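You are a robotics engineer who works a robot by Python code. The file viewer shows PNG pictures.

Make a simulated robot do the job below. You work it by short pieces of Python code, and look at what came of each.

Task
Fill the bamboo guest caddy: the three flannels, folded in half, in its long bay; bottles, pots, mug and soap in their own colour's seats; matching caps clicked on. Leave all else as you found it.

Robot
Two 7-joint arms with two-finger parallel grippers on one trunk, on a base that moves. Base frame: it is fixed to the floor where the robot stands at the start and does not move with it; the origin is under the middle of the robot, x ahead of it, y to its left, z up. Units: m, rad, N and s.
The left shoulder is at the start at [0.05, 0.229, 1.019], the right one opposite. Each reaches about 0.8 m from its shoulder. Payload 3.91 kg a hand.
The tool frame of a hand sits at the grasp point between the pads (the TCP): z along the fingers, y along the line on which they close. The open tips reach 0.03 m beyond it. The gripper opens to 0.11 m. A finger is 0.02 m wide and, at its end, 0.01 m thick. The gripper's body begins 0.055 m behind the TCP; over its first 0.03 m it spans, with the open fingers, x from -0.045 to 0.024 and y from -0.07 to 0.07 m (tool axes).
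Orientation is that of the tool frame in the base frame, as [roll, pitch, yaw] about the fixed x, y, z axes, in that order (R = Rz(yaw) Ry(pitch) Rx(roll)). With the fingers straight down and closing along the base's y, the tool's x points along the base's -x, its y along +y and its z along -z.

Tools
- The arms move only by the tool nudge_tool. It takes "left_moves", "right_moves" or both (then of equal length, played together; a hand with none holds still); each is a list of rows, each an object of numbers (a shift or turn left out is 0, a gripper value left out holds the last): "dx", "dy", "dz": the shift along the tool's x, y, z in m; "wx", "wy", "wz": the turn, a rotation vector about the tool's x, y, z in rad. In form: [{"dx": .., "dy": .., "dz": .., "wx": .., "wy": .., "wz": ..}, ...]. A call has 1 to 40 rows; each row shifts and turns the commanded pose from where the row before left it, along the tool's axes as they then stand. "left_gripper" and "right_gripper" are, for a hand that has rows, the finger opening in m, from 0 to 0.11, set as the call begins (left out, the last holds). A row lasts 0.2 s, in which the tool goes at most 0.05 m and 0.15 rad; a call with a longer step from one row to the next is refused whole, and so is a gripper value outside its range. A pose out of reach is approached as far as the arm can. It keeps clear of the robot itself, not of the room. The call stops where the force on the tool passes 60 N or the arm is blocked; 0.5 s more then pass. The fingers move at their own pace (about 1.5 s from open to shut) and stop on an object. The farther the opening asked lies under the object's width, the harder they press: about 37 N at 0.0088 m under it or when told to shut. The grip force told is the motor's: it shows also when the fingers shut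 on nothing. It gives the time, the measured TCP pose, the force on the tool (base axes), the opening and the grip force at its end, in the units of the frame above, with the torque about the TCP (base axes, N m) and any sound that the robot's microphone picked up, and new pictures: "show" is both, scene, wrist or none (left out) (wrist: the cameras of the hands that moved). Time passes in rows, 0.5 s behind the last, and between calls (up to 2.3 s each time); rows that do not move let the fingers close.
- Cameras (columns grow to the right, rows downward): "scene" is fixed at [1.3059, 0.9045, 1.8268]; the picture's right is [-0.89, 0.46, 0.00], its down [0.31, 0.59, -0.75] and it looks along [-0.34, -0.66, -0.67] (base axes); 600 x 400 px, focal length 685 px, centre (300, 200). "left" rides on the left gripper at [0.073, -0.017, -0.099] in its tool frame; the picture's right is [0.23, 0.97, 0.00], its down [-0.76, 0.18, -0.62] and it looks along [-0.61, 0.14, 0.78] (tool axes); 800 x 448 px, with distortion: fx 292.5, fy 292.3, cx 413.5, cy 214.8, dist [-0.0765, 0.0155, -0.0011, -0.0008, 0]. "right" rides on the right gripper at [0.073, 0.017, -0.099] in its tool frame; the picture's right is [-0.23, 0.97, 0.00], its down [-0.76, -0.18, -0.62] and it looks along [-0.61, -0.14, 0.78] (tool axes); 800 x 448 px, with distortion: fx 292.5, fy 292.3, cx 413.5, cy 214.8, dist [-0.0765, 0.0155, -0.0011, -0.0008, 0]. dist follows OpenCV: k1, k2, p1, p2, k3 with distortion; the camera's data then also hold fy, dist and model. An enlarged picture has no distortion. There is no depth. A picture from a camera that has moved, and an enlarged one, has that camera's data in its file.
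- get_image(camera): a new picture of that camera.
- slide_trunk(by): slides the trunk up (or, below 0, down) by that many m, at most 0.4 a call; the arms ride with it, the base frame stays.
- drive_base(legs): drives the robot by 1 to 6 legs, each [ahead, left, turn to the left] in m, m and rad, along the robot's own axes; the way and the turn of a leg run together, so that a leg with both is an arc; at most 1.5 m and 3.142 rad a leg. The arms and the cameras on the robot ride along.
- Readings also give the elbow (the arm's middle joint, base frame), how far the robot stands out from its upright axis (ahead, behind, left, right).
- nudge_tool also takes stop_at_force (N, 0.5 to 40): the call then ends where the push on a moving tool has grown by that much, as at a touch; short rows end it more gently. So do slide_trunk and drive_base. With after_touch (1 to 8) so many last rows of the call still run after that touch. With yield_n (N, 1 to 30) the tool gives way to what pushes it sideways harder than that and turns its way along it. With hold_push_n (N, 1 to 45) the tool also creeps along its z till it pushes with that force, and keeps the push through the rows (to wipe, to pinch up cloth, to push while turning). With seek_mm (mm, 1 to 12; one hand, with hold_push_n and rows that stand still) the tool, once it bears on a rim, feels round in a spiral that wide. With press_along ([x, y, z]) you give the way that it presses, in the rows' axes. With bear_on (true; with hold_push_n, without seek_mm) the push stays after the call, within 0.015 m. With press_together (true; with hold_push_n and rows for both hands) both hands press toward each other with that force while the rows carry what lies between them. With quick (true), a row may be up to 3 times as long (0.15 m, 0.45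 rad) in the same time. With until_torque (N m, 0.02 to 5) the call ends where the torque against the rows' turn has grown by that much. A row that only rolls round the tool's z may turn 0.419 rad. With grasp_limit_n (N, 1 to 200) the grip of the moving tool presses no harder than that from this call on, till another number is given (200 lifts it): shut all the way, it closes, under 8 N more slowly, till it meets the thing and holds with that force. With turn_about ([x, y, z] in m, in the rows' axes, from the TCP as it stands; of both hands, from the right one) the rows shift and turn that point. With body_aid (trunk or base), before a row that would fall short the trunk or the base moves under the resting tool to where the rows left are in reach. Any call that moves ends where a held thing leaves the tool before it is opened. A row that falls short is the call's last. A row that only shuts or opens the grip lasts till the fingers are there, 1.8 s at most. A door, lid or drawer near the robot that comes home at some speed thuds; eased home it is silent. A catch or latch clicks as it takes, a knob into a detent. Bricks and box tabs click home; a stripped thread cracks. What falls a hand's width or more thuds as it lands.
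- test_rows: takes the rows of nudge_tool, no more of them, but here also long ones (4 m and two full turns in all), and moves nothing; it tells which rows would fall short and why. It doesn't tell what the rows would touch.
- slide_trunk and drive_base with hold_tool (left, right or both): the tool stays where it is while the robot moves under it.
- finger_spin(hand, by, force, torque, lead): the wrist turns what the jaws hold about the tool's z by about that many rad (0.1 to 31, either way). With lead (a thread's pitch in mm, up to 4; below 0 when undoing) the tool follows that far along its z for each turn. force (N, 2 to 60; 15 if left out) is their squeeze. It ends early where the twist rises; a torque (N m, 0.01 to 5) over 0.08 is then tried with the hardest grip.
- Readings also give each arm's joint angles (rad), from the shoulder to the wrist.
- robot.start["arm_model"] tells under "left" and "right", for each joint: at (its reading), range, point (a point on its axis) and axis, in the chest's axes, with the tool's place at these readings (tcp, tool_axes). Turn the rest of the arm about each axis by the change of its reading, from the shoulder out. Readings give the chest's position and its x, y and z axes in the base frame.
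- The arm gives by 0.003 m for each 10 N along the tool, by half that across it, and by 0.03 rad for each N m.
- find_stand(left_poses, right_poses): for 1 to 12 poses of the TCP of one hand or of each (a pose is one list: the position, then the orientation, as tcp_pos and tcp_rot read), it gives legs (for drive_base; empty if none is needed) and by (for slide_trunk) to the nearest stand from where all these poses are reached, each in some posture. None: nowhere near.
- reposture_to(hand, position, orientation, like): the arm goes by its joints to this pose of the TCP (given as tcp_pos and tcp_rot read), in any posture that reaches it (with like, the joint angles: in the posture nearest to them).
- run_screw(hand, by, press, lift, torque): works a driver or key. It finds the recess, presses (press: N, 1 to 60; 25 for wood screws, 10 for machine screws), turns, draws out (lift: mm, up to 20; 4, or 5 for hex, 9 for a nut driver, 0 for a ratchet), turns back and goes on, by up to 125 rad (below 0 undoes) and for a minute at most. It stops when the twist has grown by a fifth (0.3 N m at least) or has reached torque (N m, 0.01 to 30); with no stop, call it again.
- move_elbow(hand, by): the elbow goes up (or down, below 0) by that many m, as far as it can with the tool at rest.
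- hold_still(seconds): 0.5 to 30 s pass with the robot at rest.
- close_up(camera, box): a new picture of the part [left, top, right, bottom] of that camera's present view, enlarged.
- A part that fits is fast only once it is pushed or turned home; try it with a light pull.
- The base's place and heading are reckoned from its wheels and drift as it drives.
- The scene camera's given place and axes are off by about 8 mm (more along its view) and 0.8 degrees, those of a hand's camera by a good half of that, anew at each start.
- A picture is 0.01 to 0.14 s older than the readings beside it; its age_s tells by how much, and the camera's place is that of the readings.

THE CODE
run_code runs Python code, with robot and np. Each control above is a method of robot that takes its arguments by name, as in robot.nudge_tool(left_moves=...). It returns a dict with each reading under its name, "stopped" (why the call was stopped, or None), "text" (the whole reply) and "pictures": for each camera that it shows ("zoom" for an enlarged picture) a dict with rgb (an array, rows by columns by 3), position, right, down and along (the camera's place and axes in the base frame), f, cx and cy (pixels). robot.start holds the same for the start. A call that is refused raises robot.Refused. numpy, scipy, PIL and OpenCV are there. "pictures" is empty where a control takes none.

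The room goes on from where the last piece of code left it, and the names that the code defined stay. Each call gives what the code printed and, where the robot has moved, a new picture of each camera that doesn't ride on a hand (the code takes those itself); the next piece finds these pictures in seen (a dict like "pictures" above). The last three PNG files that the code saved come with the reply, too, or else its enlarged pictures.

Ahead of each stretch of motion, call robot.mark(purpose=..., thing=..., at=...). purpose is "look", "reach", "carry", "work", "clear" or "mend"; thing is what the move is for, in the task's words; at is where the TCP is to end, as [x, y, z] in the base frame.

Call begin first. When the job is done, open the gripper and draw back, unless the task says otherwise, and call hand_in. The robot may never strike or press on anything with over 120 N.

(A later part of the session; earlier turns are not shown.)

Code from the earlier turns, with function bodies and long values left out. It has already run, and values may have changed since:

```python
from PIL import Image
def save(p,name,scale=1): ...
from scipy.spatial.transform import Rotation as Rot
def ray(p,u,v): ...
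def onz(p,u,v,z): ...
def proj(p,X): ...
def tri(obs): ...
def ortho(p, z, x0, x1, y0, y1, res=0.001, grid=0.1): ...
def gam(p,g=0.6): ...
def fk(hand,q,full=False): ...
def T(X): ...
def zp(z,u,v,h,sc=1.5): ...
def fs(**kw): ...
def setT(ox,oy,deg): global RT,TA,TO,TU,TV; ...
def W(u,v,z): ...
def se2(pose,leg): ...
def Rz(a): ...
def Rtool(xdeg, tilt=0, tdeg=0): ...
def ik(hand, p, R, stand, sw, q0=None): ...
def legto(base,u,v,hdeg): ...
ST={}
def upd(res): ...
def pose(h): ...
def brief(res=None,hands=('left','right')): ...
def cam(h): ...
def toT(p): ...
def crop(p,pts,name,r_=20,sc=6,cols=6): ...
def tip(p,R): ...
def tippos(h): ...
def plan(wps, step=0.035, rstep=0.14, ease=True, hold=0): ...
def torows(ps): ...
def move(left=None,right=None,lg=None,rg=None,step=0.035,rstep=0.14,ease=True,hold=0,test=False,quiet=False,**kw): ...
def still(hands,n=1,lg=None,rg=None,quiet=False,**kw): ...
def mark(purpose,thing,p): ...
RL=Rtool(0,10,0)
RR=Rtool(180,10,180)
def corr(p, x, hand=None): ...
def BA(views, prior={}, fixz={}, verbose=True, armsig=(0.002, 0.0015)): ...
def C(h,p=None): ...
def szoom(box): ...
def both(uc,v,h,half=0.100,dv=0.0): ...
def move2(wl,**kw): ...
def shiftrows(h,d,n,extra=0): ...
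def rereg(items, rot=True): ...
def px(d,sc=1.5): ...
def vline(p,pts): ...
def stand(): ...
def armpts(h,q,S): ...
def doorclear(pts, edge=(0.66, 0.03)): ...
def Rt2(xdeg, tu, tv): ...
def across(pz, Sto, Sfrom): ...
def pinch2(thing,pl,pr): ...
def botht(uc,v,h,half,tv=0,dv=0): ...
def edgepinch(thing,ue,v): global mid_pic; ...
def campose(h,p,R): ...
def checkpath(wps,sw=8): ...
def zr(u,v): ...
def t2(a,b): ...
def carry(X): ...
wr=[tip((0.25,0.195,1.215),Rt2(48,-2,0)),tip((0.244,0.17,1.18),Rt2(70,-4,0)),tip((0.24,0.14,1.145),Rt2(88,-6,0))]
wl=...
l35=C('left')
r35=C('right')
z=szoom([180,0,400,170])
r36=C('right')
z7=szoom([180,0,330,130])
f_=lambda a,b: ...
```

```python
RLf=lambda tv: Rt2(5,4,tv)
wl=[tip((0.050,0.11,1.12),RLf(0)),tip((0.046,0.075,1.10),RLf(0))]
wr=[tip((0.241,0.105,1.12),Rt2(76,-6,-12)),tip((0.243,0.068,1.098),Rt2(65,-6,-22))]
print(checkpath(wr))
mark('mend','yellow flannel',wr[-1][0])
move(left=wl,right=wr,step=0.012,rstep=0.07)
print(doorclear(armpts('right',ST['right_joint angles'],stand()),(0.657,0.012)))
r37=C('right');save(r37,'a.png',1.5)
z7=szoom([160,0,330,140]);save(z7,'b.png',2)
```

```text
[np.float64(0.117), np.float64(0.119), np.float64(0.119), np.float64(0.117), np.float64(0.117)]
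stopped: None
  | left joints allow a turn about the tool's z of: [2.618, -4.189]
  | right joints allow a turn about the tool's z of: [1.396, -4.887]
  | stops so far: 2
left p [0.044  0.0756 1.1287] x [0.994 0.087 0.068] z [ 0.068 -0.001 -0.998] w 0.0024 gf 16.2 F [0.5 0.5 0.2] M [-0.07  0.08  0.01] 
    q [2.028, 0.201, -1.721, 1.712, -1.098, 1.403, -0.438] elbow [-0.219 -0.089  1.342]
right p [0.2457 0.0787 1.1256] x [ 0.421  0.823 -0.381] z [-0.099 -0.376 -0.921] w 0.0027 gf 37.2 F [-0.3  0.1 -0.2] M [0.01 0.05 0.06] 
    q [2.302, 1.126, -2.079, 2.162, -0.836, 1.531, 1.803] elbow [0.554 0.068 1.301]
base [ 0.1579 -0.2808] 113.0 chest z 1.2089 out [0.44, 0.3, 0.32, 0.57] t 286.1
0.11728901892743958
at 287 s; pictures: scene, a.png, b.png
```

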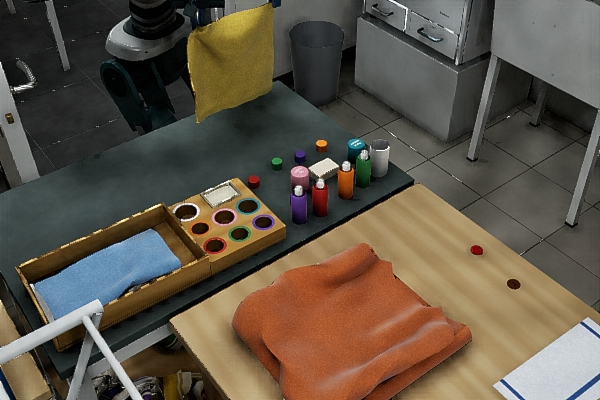

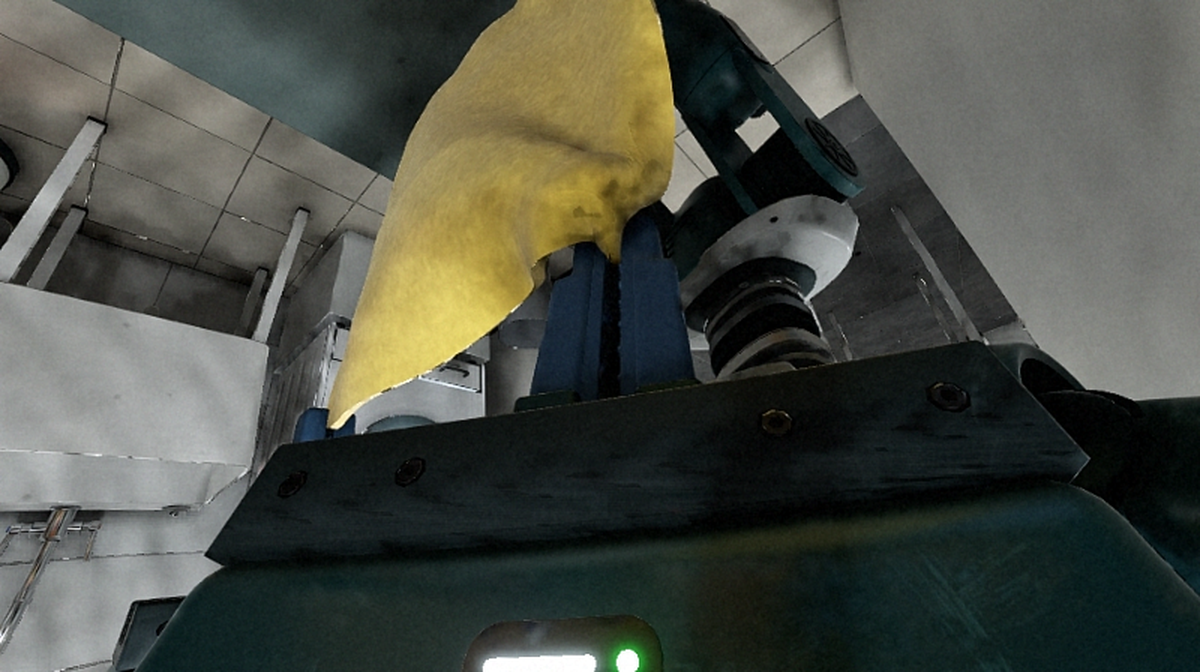

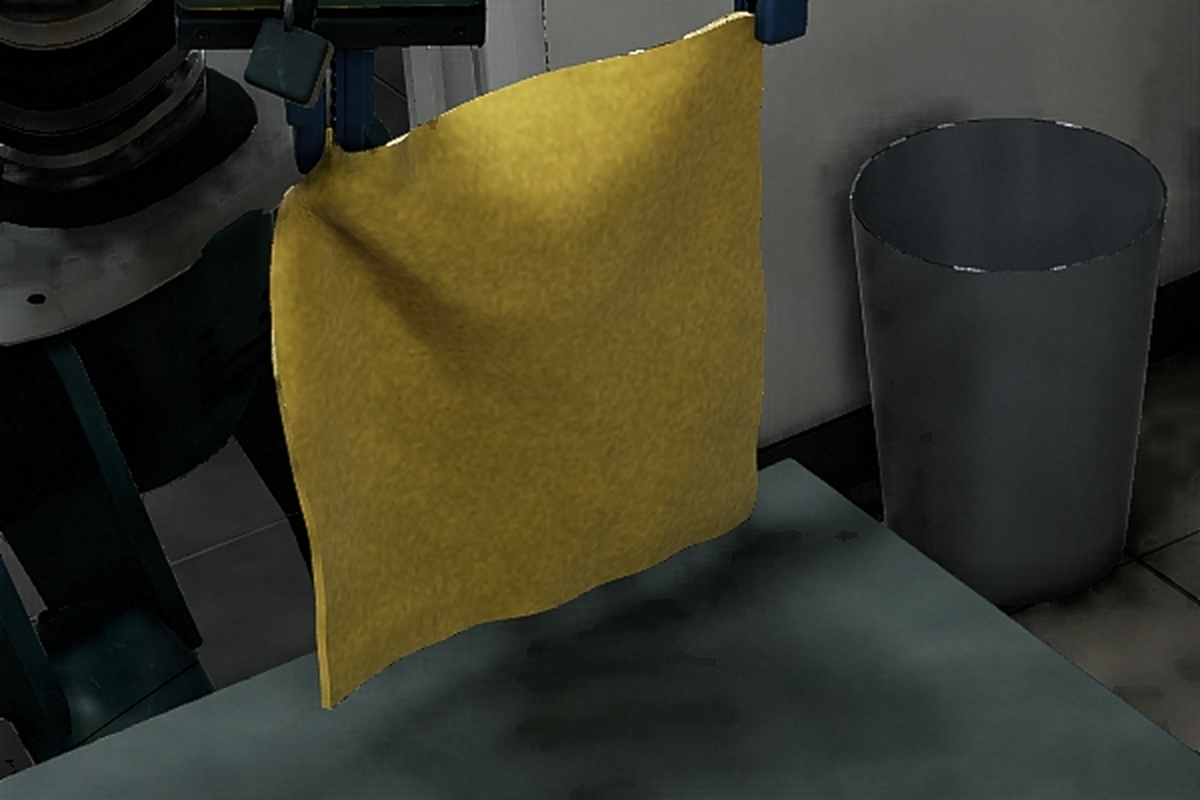

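```python
for zz_ in(0.865,0.875): print(zz_,[onz(z7,a/2,b/2,zz_).round(3) for a,b in[(327,708),(400,660),(480,625),(600,590),(700,545),(752,515)]])
def two(v,h,xr=65,tvr=-22,tvl=0,ul=0.046,ur=0.243):
    return tip((ul,v+0.004,0.855+h),RLf(tvl)),tip((ur,v,0.852+h),Rt2(xr,-6,tvr))
P=[two(0.088,0.228),two(0.118,0.208),two(0.155,0.18),two(0.192,0.148),two(0.218,0.118)]
wl=[p[0] for p in P];wr=[p[1] for p in P]
mark('work','yellow flannel',wr[-1][0])
move(left=wl,right=wr,step=0.014)
r38=C('right');save(r38,'a.png',1.5);l38=C('left');save(l38,'c.png',1.5)
z7=szoom([160,30,330,170]);save(z7,'b.png',2)
```

```text
0.865 [array([0.283, 0.082, 0.865]), array([0.241, 0.07 , 0.865]), array([0.2  , 0.067, 0.865]), array([0.144, 0.076, 0.865]), array([0.09 , 0.073, 0.865]), array([0.058, 0.066, 0.865])]
0.875 [array([0.289, 0.095, 0.875]), array([0.247, 0.083, 0.875]), array([0.207, 0.081, 0.875]), array([0.151, 0.089, 0.875]), array([0.098, 0.086, 0.875]), array([0.066, 0.08 , 0.875])]
stopped: None
  | left joints allow a turn about the tool's z of: [2.094, -4.014]
  | right joints allow a turn about the tool's z of: [1.745, -4.363]
  | stops so far: 2
left p [0.0447 0.2219 1.0034] x [0.994 0.091 0.068] z [ 0.068  0.005 -0.998] w 0.0024 gf 15.6 F [ 0.3 -0.   0.1] M [-0.    0.04  0.03] 
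    q [1.691, -0.134, -1.854, 0.97, -1.246, 1.351, -0.829] elbow [-0.135 -0.024  1.24 ]
right p [0.2462 0.2291 0.9977] x [ 0.424  0.823 -0.377] z [-0.107 -0.368 -0.924] w 0.0027 gf 37.6 F [-0.4 -0.1 -0.2] M [0.02 0.03 0.06] 
    q [1.911, 0.923, -2.175, 1.592, -0.981, 1.386, 1.34] elbow [0.492 0.123 1.265]
base [ 0.1579 -0.2809] 113.0 chest z 1.2089 out [0.57, 0.3, 0.3, 0.54] t 290.3
at 290 s; pictures: scene, a.png, c.png, b.png
```

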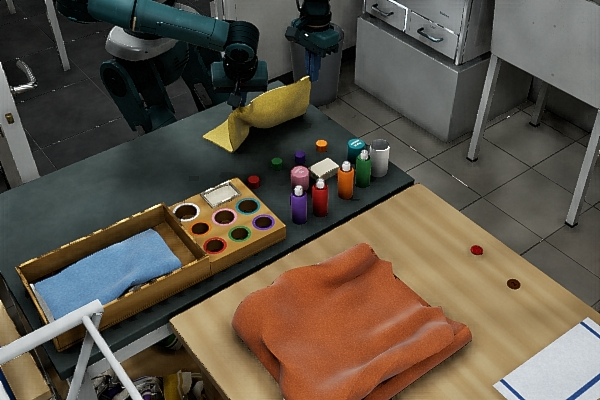

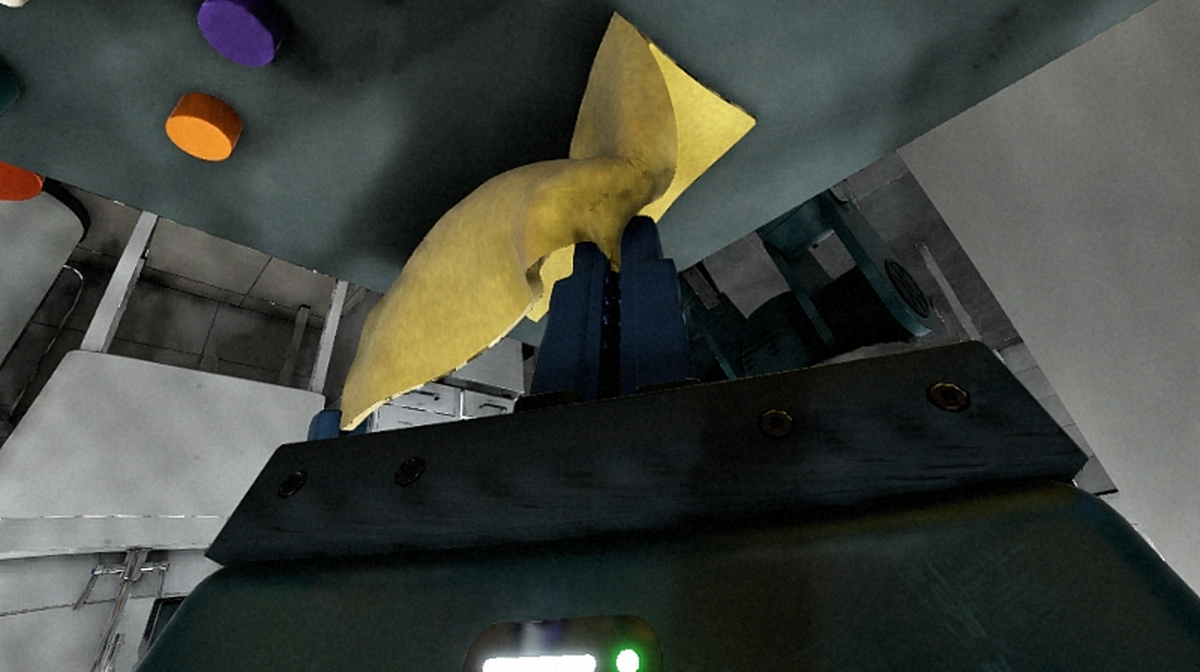

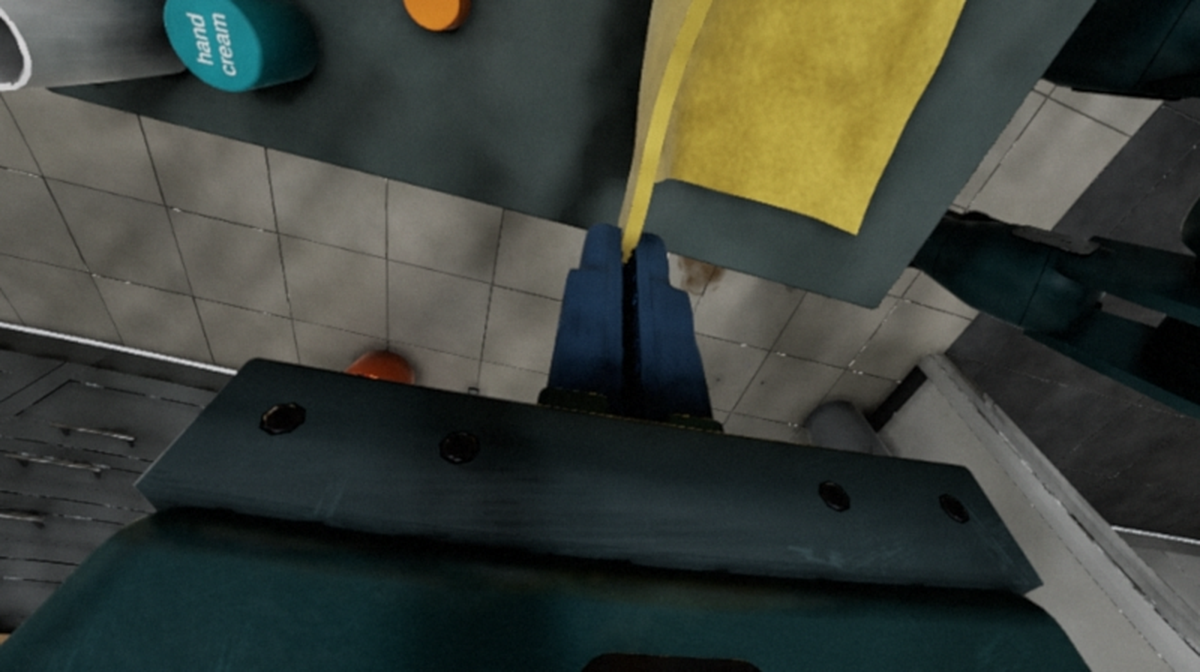

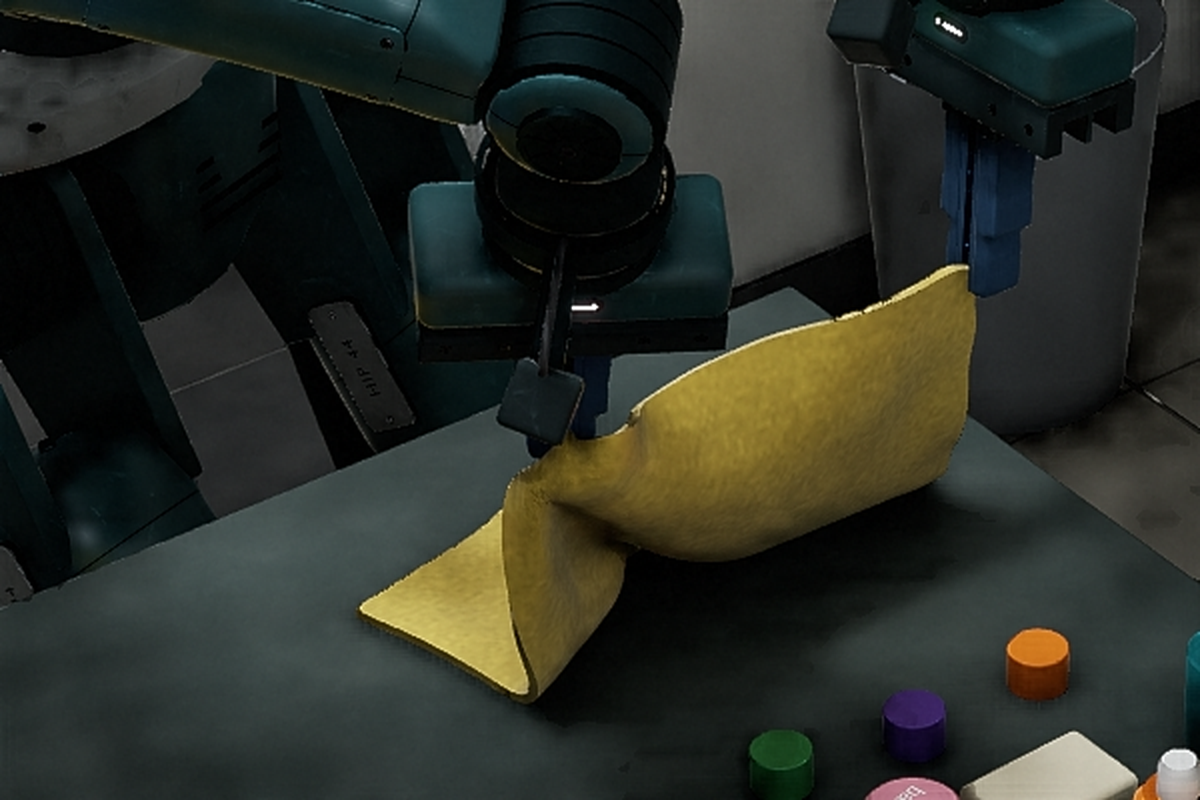

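```python
print('C',onz(z7,360/2,607/2,0.857),onz(r38,756/1.5,121/1.5,0.853))
print('fold right',onz(z7,532/2,697/2,0.858),onz(r38,615/1.5,12/1.5,0.857))
print('D',onz(l38,858/1.5,234/1.5,0.859),'fold left',onz(l38,668/1.5,179/1.5,0.86), 'edge',onz(l38,915/1.5,105/1.5,0.859),onz(l38,965/1.5,0,0.859))
print('table corner',onz(l38,875/1.5,308/1.5,0.855),onz(z7,793/2,288/2,0.853))
print('dent',onz(z7,625/2,555/2,0.862),onz(z7,720/2,562/2,0.865),onz(z7,940/2,478/2,0.865))
```

```text
C [0.2918 0.1233 0.857 ] [0.2905 0.1241 0.853 ]
fold right [0.2666 0.2192 0.858 ] [0.2654 0.2269 0.857 ]
D [0.0535 0.0676 0.859 ] fold left [0.047 0.191 0.86 ] edge [0.1266 0.0809 0.859 ] [0.1741 0.0873 0.859 ]
table corner [0.0097 0.0195 0.855 ] [0.0068 0.0231 0.853 ]
dent [0.1874 0.1645 0.862 ] [0.1604 0.196  0.865 ] [0.0516 0.2017 0.865 ]
at 290 s; pictures: none, as the robot has not moved
```

```python
wl=[tip((0.048,0.185,0.855+0.112),Rt2(6,4,2)),tip((0.051,0.14,0.855+0.092),Rt2(8,4,6)),tip((0.054,0.10,0.855+0.058),Rt2(10,4,12)),tip((0.055,0.078,0.855+0.028),Rt2(12,4,16)),tip((0.055,0.074,0.855+0.017),Rt2(12,4,16))]
wr=[tip((0.247,0.195,0.852+0.108),Rt2(72,-6,-18)),tip((0.250,0.165,0.852+0.085),Rt2(82,-6,-12)),tip((0.251,0.14,0.852+0.055),Rt2(92,-6,-5)),tip((0.251,0.128,0.852+0.026),Rt2(98,-6,0)),tip((0.251,0.126,0.852+0.016),Rt2(98,-6,0))]
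print(checkpath(wr))
mark('work','yellow flannel',wr[-1][0])
move(left=wl,right=wr,step=0.014,rstep=0.07)
r39=C('right');save(r39,'a.png',1.5);l39=C('left');save(l39,'c.png',1.5)
z7=szoom([180,55,330,165]);save(z7,'b.png',2)
```

```text
[np.float64(0.186), np.float64(0.16), np.float64(0.134), np.float64(0.122), np.float64(0.122)]
stopped: None
  | left joints allow a turn about the tool's z of: [3.491, -3.665]
  | right joints allow a turn about the tool's z of: [1.571, -4.363]
  | stops so far: 2
left p [0.0525 0.0655 0.9014] x [0.977 0.173 0.126] z [ 0.075  0.274 -0.959] w 0.0024 gf 15.4 F [0.9 0.5 0.5] M [-0.13  0.09 -0.01] 
    q [1.735, 0.098, -2.149, 1.936, -1.95, 0.894, 0.218] elbow [-0.205 -0.05   1.249]
right p [0.2543 0.1258 0.8985] x [-0.14  0.99  0.01] z [-0.105 -0.005 -0.994] w 0.003 gf 36.7 F [ 0.1  0.2 -0.2] M [-0.04  0.03 -0.08] 
    q [1.662, 1.145, -2.138, 2.213, -1.834, 1.059, 1.374] elbow [0.546 0.094 1.211]
base [ 0.1579 -0.2808] 113.0 chest z 1.2087 out [0.43, 0.3, 0.31, 0.57] t 293.9
at 294 s; pictures: scene, a.png, c.png, b.png
```

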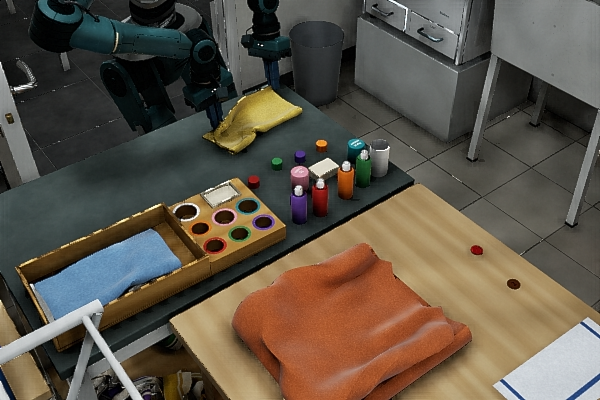

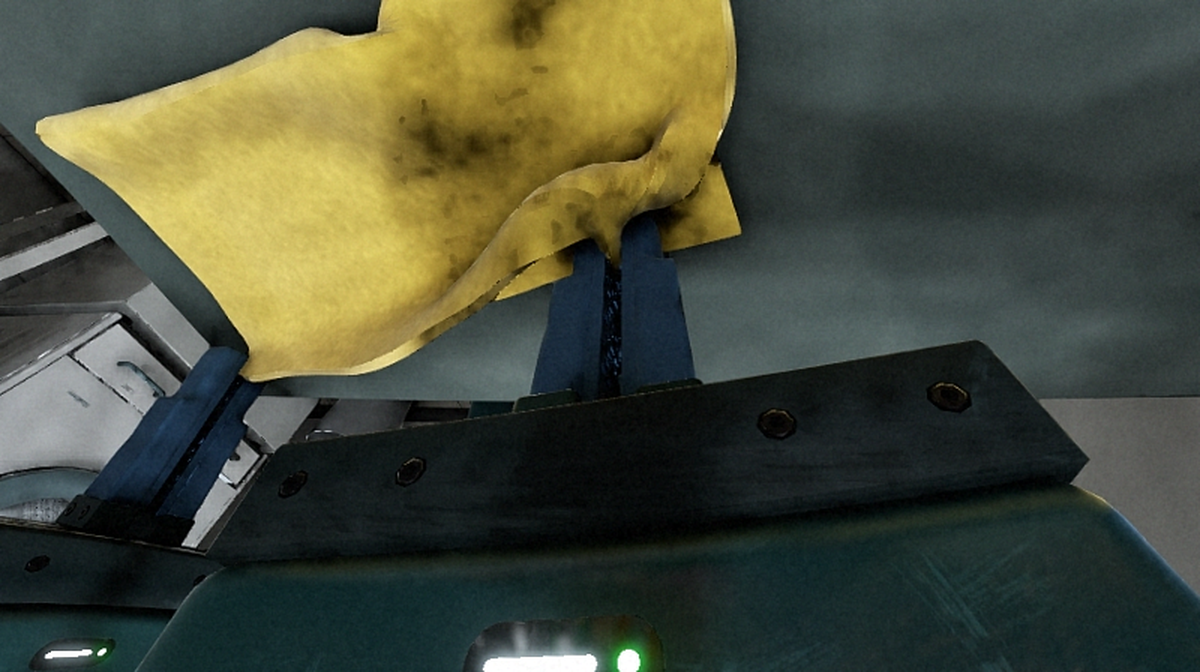

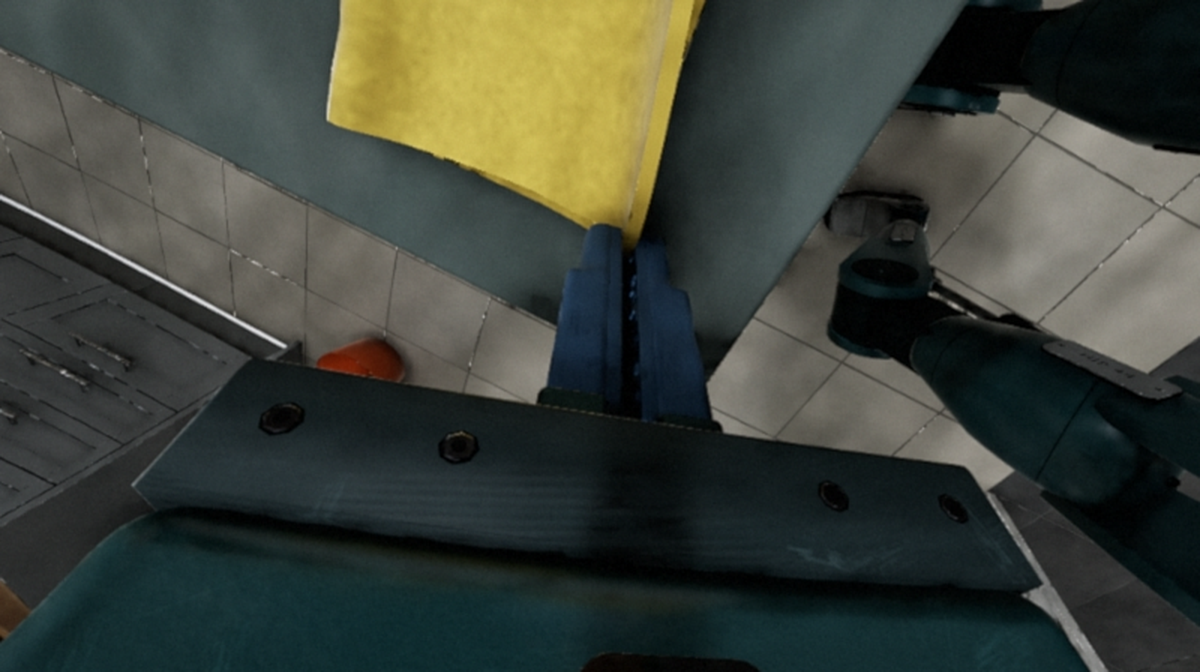

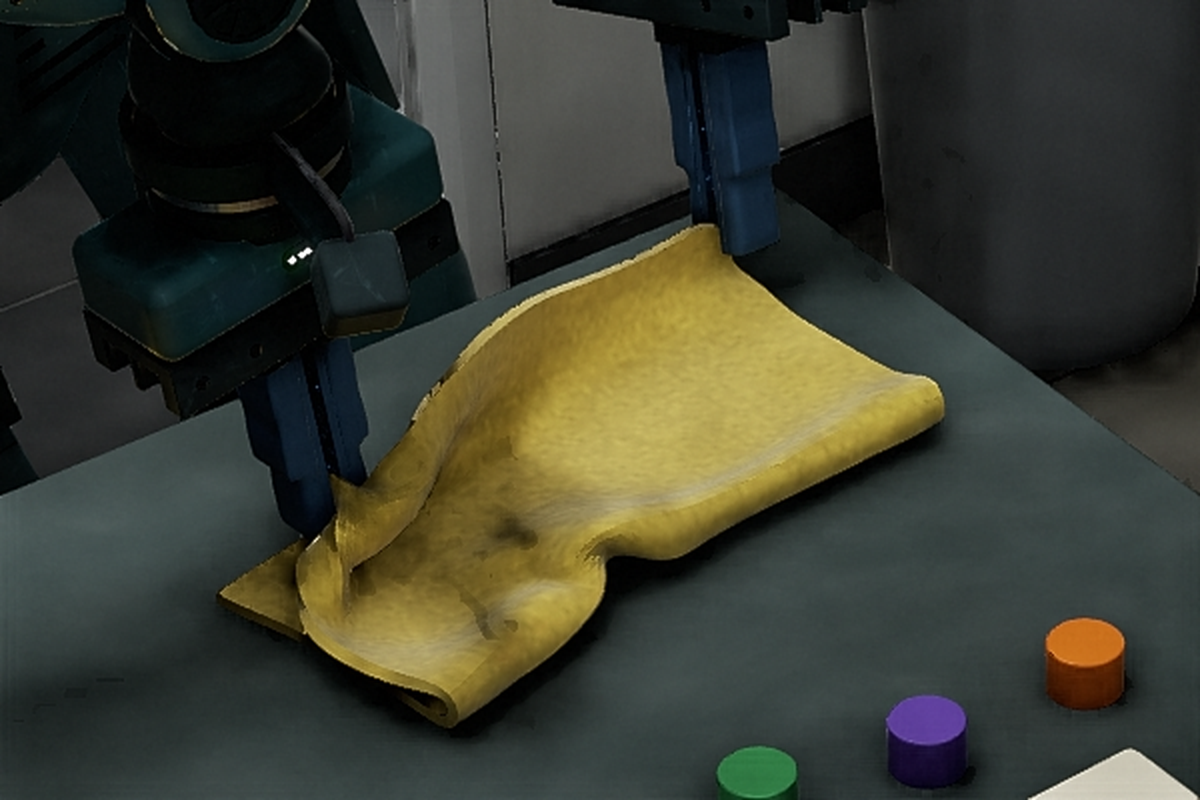

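```python
RLs=Rz(np.radians(9))@RL;RRs=Rz(np.radians(9))@RR
mark('work','yellow flannel',(0.256,0.114,0.897))
move(left=[tip((0.055,0.073,0.870),Rt2(12,4,16))],right=[tip((0.253,0.114,0.867),Rt2(98,-6,0))],step=0.006,quiet=True)
wl=[tip((0.055,0.072,0.876),Rt2(12,4,16)),tip((0.054,0.075,0.905),Rt2(12,5,12)),tip((0.056,0.14,0.915),Rt2(10,8,5)),tip((0.058,0.183,0.90),RLs)]
wr=[tip((0.254,0.113,0.873),Rt2(98,-6,0)),tip((0.256,0.112,0.91),Rt2(105,-6,0)),tip((0.257,0.17,0.92),Rt2(150,-8,0)),tip((0.255,0.217,0.90),RRs)]
print(checkpath(wr))
move(left=wl,right=wr,test=True)
mark('clear','yellow flannel',wr[-1][0])
move(left=wl[:1],right=wr[:1],lg=0.028,rg=0.034,step=0.002,ease=False,quiet=True)
move(left=wl[1:],right=wr[1:],lg=0.045,rg=0.045,step=0.02)
r40=C('right');save(r40,'a.png',1.2);l40=C('left')
z7=szoom([180,55,330,165]);save(z7,'b.png',2)
Image.fromarray(np.vstack([ortho(z7,0.86,0.0,0.33,0.04,0.28,0.0005,0.05),np.hstack([ortho(l40,0.862,0.0,0.165,0.04,0.28,0.0005,0.05),ortho(r40,0.856,0.165,0.33,0.04,0.28,0.0005,0.05)])[:,:660]])).save('c.png')
```

```text
[np.float64(0.117), np.float64(0.108), np.float64(0.108), np.float64(0.11), np.float64(0.114), np.float64(0.12), np.float64(0.129), np.float64(0.131)]
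13 rows: every row is in reach
stopped: None
  | left joints allow a turn about the tool's z of: [2.269, -4.014]
  | right joints allow a turn about the tool's z of: [3.491, -2.269]
  | stops so far: 2
left p [0.0522 0.1821 0.9296] x [0.972 0.16  0.174] z [ 0.172  0.025 -0.985] w 0.0456 gf 0.1 F [0.2 0.2 0.2] M [-0.02  0.04 -0.01] 
    q [1.606, -0.014, -1.944, 1.23, -1.292, 1.093, -0.648] elbow [-0.172 -0.034  1.213]
right p [0.2598 0.2175 0.931 ] x [-0.971 -0.16   0.176] z [-0.174 -0.026 -0.984] w 0.0448 gf 0.0 F [ 0.1  0.1 -0.7] M [-0.02  0.02 -0.01] 
    q [1.766, 1.126, -2.115, 1.911, -1.511, 1.047, -0.604] elbow [0.543 0.096 1.228]
base [ 0.1579 -0.2809] 113.0 chest z 1.2098 out [0.53, 0.3, 0.3, 0.57] t 299.3
at 299 s; pictures: scene, a.png, b.png, c.png
```

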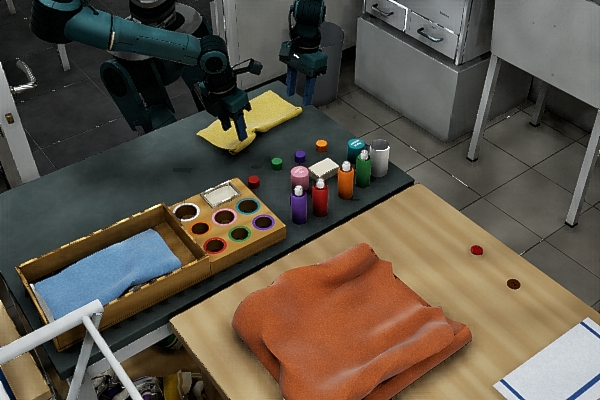

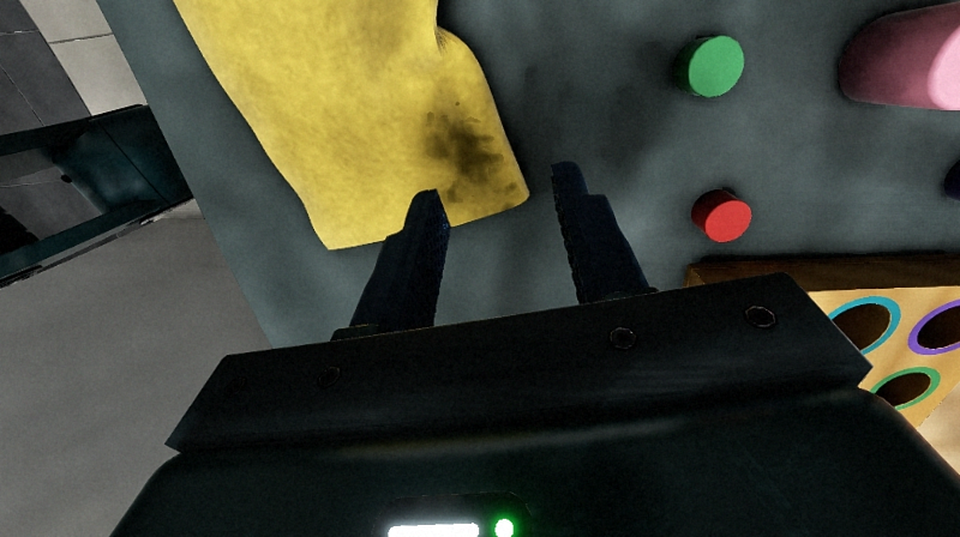

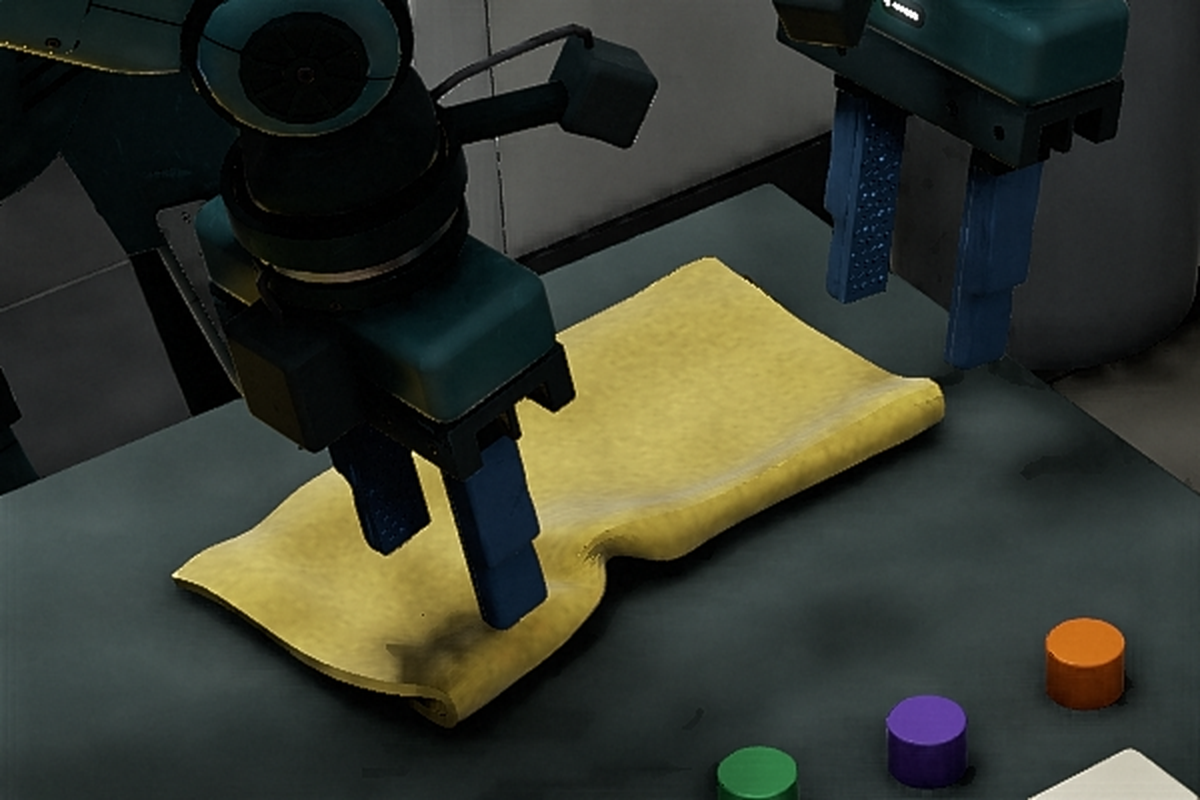

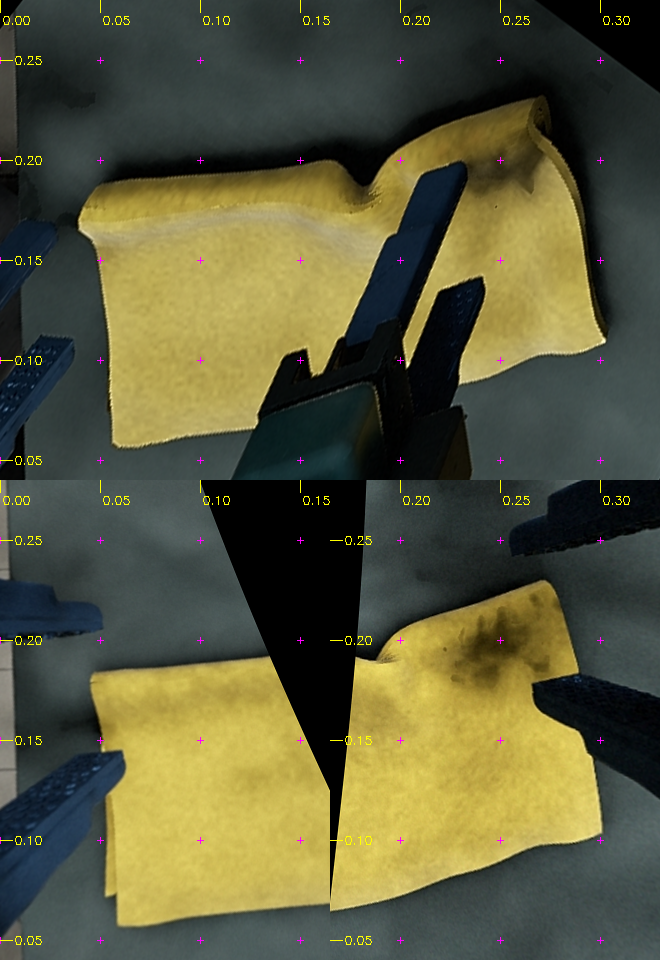

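```python
Rx=lambda d: Rot.from_rotvec(np.array([1,0,0])*np.radians(d)).as_matrix()
RLp=Rz(np.radians(4))@Rx(-6)@RL;RRp=Rz(np.radians(13))@Rx(-5)@RR
pl_=(0.064,0.1775);pr_=(0.256,0.2135)
wl=[tip((pl_[0]-0.002,pl_[1]+0.001,0.88),RLp),tip((pl_[0]-0.001,pl_[1],0.866),RLp)];wr=[tip((pr_[0]+0.002,pr_[1]+0.001,0.877),RRp),tip((pr_[0]+0.001,pr_[1],0.861),RRp)]
print(checkpath(wr))
mark('reach','yellow flannel',wr[-1][0])
move(left=wl,right=wr,step=0.012,lg=0.032,rg=0.042,quiet=True)
for i in range(3):
    still(('left','right'),4 if i==0 else 3,hold_push_n=5,bear_on=True,quiet=True)
    print(tippos('left'),tippos('right'),ST['left_contact_force'][2],ST['right_contact_force'][2])
    if min(ST['left_contact_force'][2],ST['right_contact_force'][2])>2.5: break
else: raise RuntimeError('no touch')
z8=szoom([180,55,330,165]);save(z8,'a.png',2)
mark('work','yellow flannel',wr[-1][0])
still(('left','right'),3,lg=0.0,rg=0.0,hold_push_n=5)
print(tippos('left'),tippos('right'))
z7=szoom([180,55,330,165]);save(z7,'b.png',2)
r41=C('right');l41=C('left');Image.fromarray(np.hstack([l41['rgb'][:330,150:650],r41['rgb'][:330,150:650]])).resize((1400,462)).save('c.png')
```

```text
[np.float64(0.131), np.float64(0.147), np.float64(0.147)]
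[0.064  0.1773 0.8592] [0.2561 0.2122 0.8535] 2.2 1.6
[0.0641 0.1771 0.8587] [0.2559 0.2126 0.8526] 4.0 4.5
stopped: None
  | left joints allow a turn about the tool's z of: [2.094, -4.014]
  | right joints allow a turn about the tool's z of: [3.84, -2.269]
  | stops so far: 2
left p [0.0604 0.1777 0.8911] x [0.981 0.09  0.17 ] z [ 0.178 -0.093 -0.98 ] w 0.0046 gf 37.1 F [ 1.  -2.4  5.7] M [-0.13  0.07  0.04] 
    q [1.489, -0.098, -1.939, 1.038, -1.241, 1.18, -0.84] elbow [-0.146 -0.028  1.177]
right p [0.259  0.2138 0.8876] x [-0.964 -0.201  0.173] z [-0.15  -0.126 -0.981] w 0.0054 gf 36.8 F [-1.5 -3.9  7. ] M [-0.2   0.1  -0.02] 
    q [1.642, 1.047, -2.112, 1.784, -1.429, 1.019, -0.742] elbow [0.522 0.112 1.212]
base [ 0.1579 -0.2809] 113.0 chest z 1.2097 out [0.54, 0.3, 0.3, 0.56] t 304.2
[0.0657 0.1749 0.8617] [0.2545 0.21   0.8582]
at 304 s; pictures: scene, a.png, b.png, c.png
```

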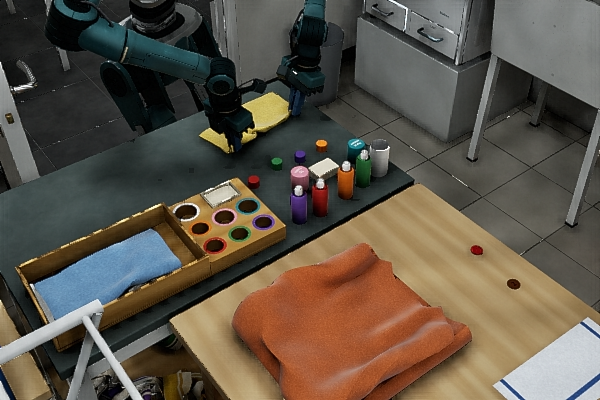

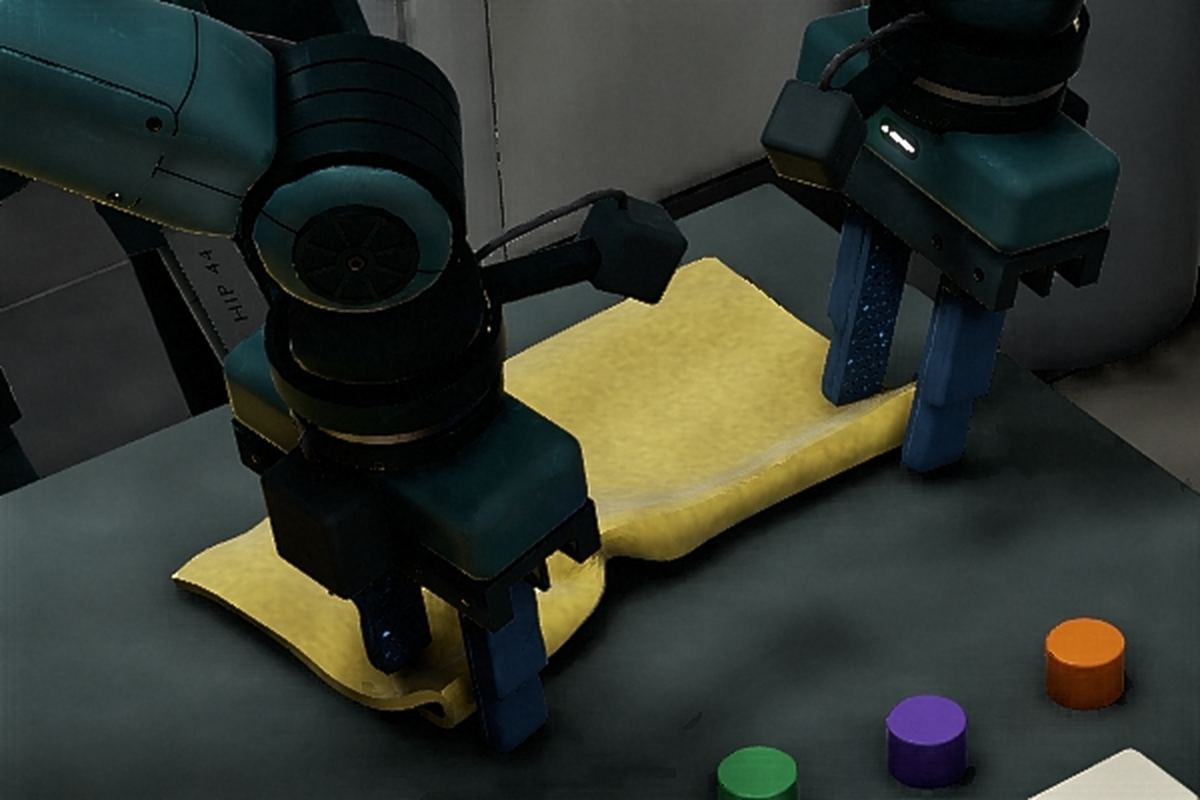

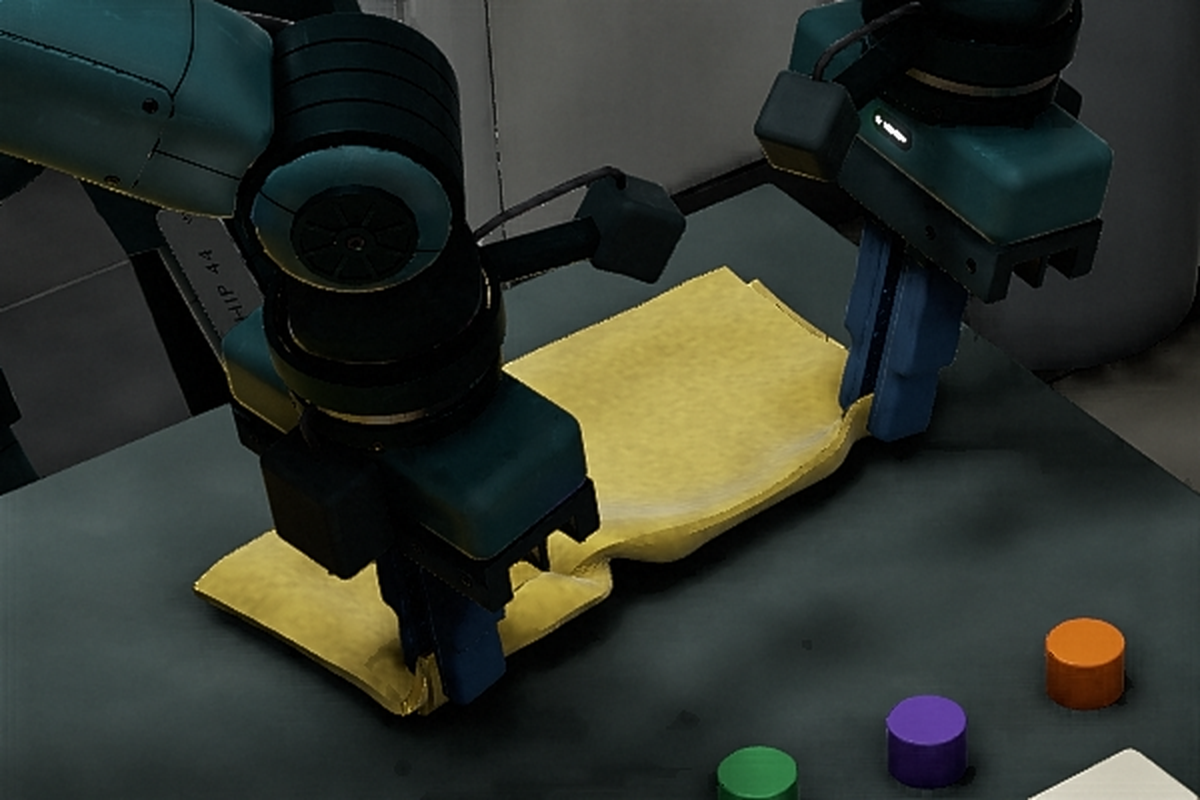

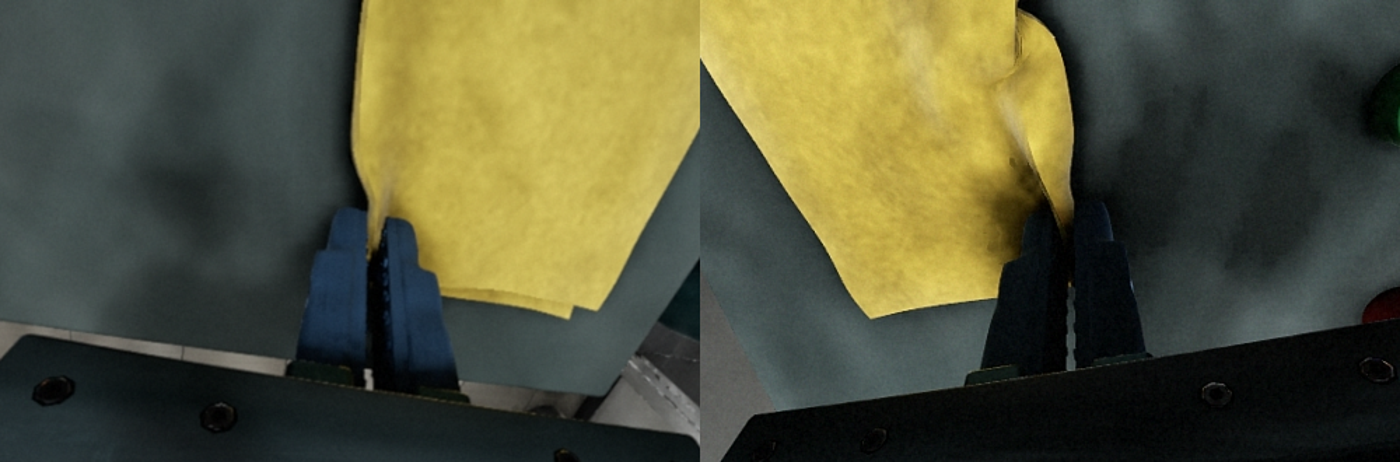

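```python
P=[botht(0.158,0.188,0.055,0.0975,-3,0.013),botht(0.152,0.165,0.11,0.1005,0,0.005),botht(0.146,0.135,0.132,0.1015)]
print(checkpath([p[1] for p in P]))
mark('work','yellow flannel',P[-1][1][0])
move2(P,step=0.02)
print('door',doorclear(armpts('right',ST['right_joint angles'],stand()),(0.657,0.012)))
z7=szoom([180,30,330,150]);save(z7,'b.png',2)
r41=C('right');l41=C('left');Image.fromarray(np.hstack([l41['rgb'][:330,150:650],r41['rgb'][:330,150:650]])).resize((1400,462)).save('c.png')
```

```text
[np.float64(0.148), np.float64(0.128), np.float64(0.107), np.float64(0.097), np.float64(0.097)]
stopped: None
  | left joints allow a turn about the tool's z of: [2.269, -4.189]
  | right joints allow a turn about the tool's z of: [3.142, -2.793]
  | stops so far: 2
left p [0.0373 0.1369 1.0173] x [ 0.985 -0.002  0.173] z [ 0.173 -0.004 -0.985] w 0.0043 gf 36.9 F [0.6 0.1 0.3] M [-0.07  0.08  0.02] 
    q [1.77, 0.148, -1.834, 1.513, -1.239, 1.22, -0.693] elbow [-0.216 -0.058  1.265]
right p [0.2548 0.1372 1.0097] x [-0.985 -0.002  0.174] z [-0.174  0.005 -0.985] w 0.0046 gf 37.5 F [ 0.2  0.6 -0.5] M [-0.12  0.04  0.09] 
    q [1.944, 1.271, -2.032, 2.283, -1.529, 1.25, -0.187] elbow [0.576 0.063 1.241]
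base [ 0.1579 -0.2808] 113.0 chest z 1.2094 out [0.5, 0.3, 0.32, 0.59] t 306.4
door 0.09580759894249403
at 307 s; pictures: scene, b.png, c.png
```

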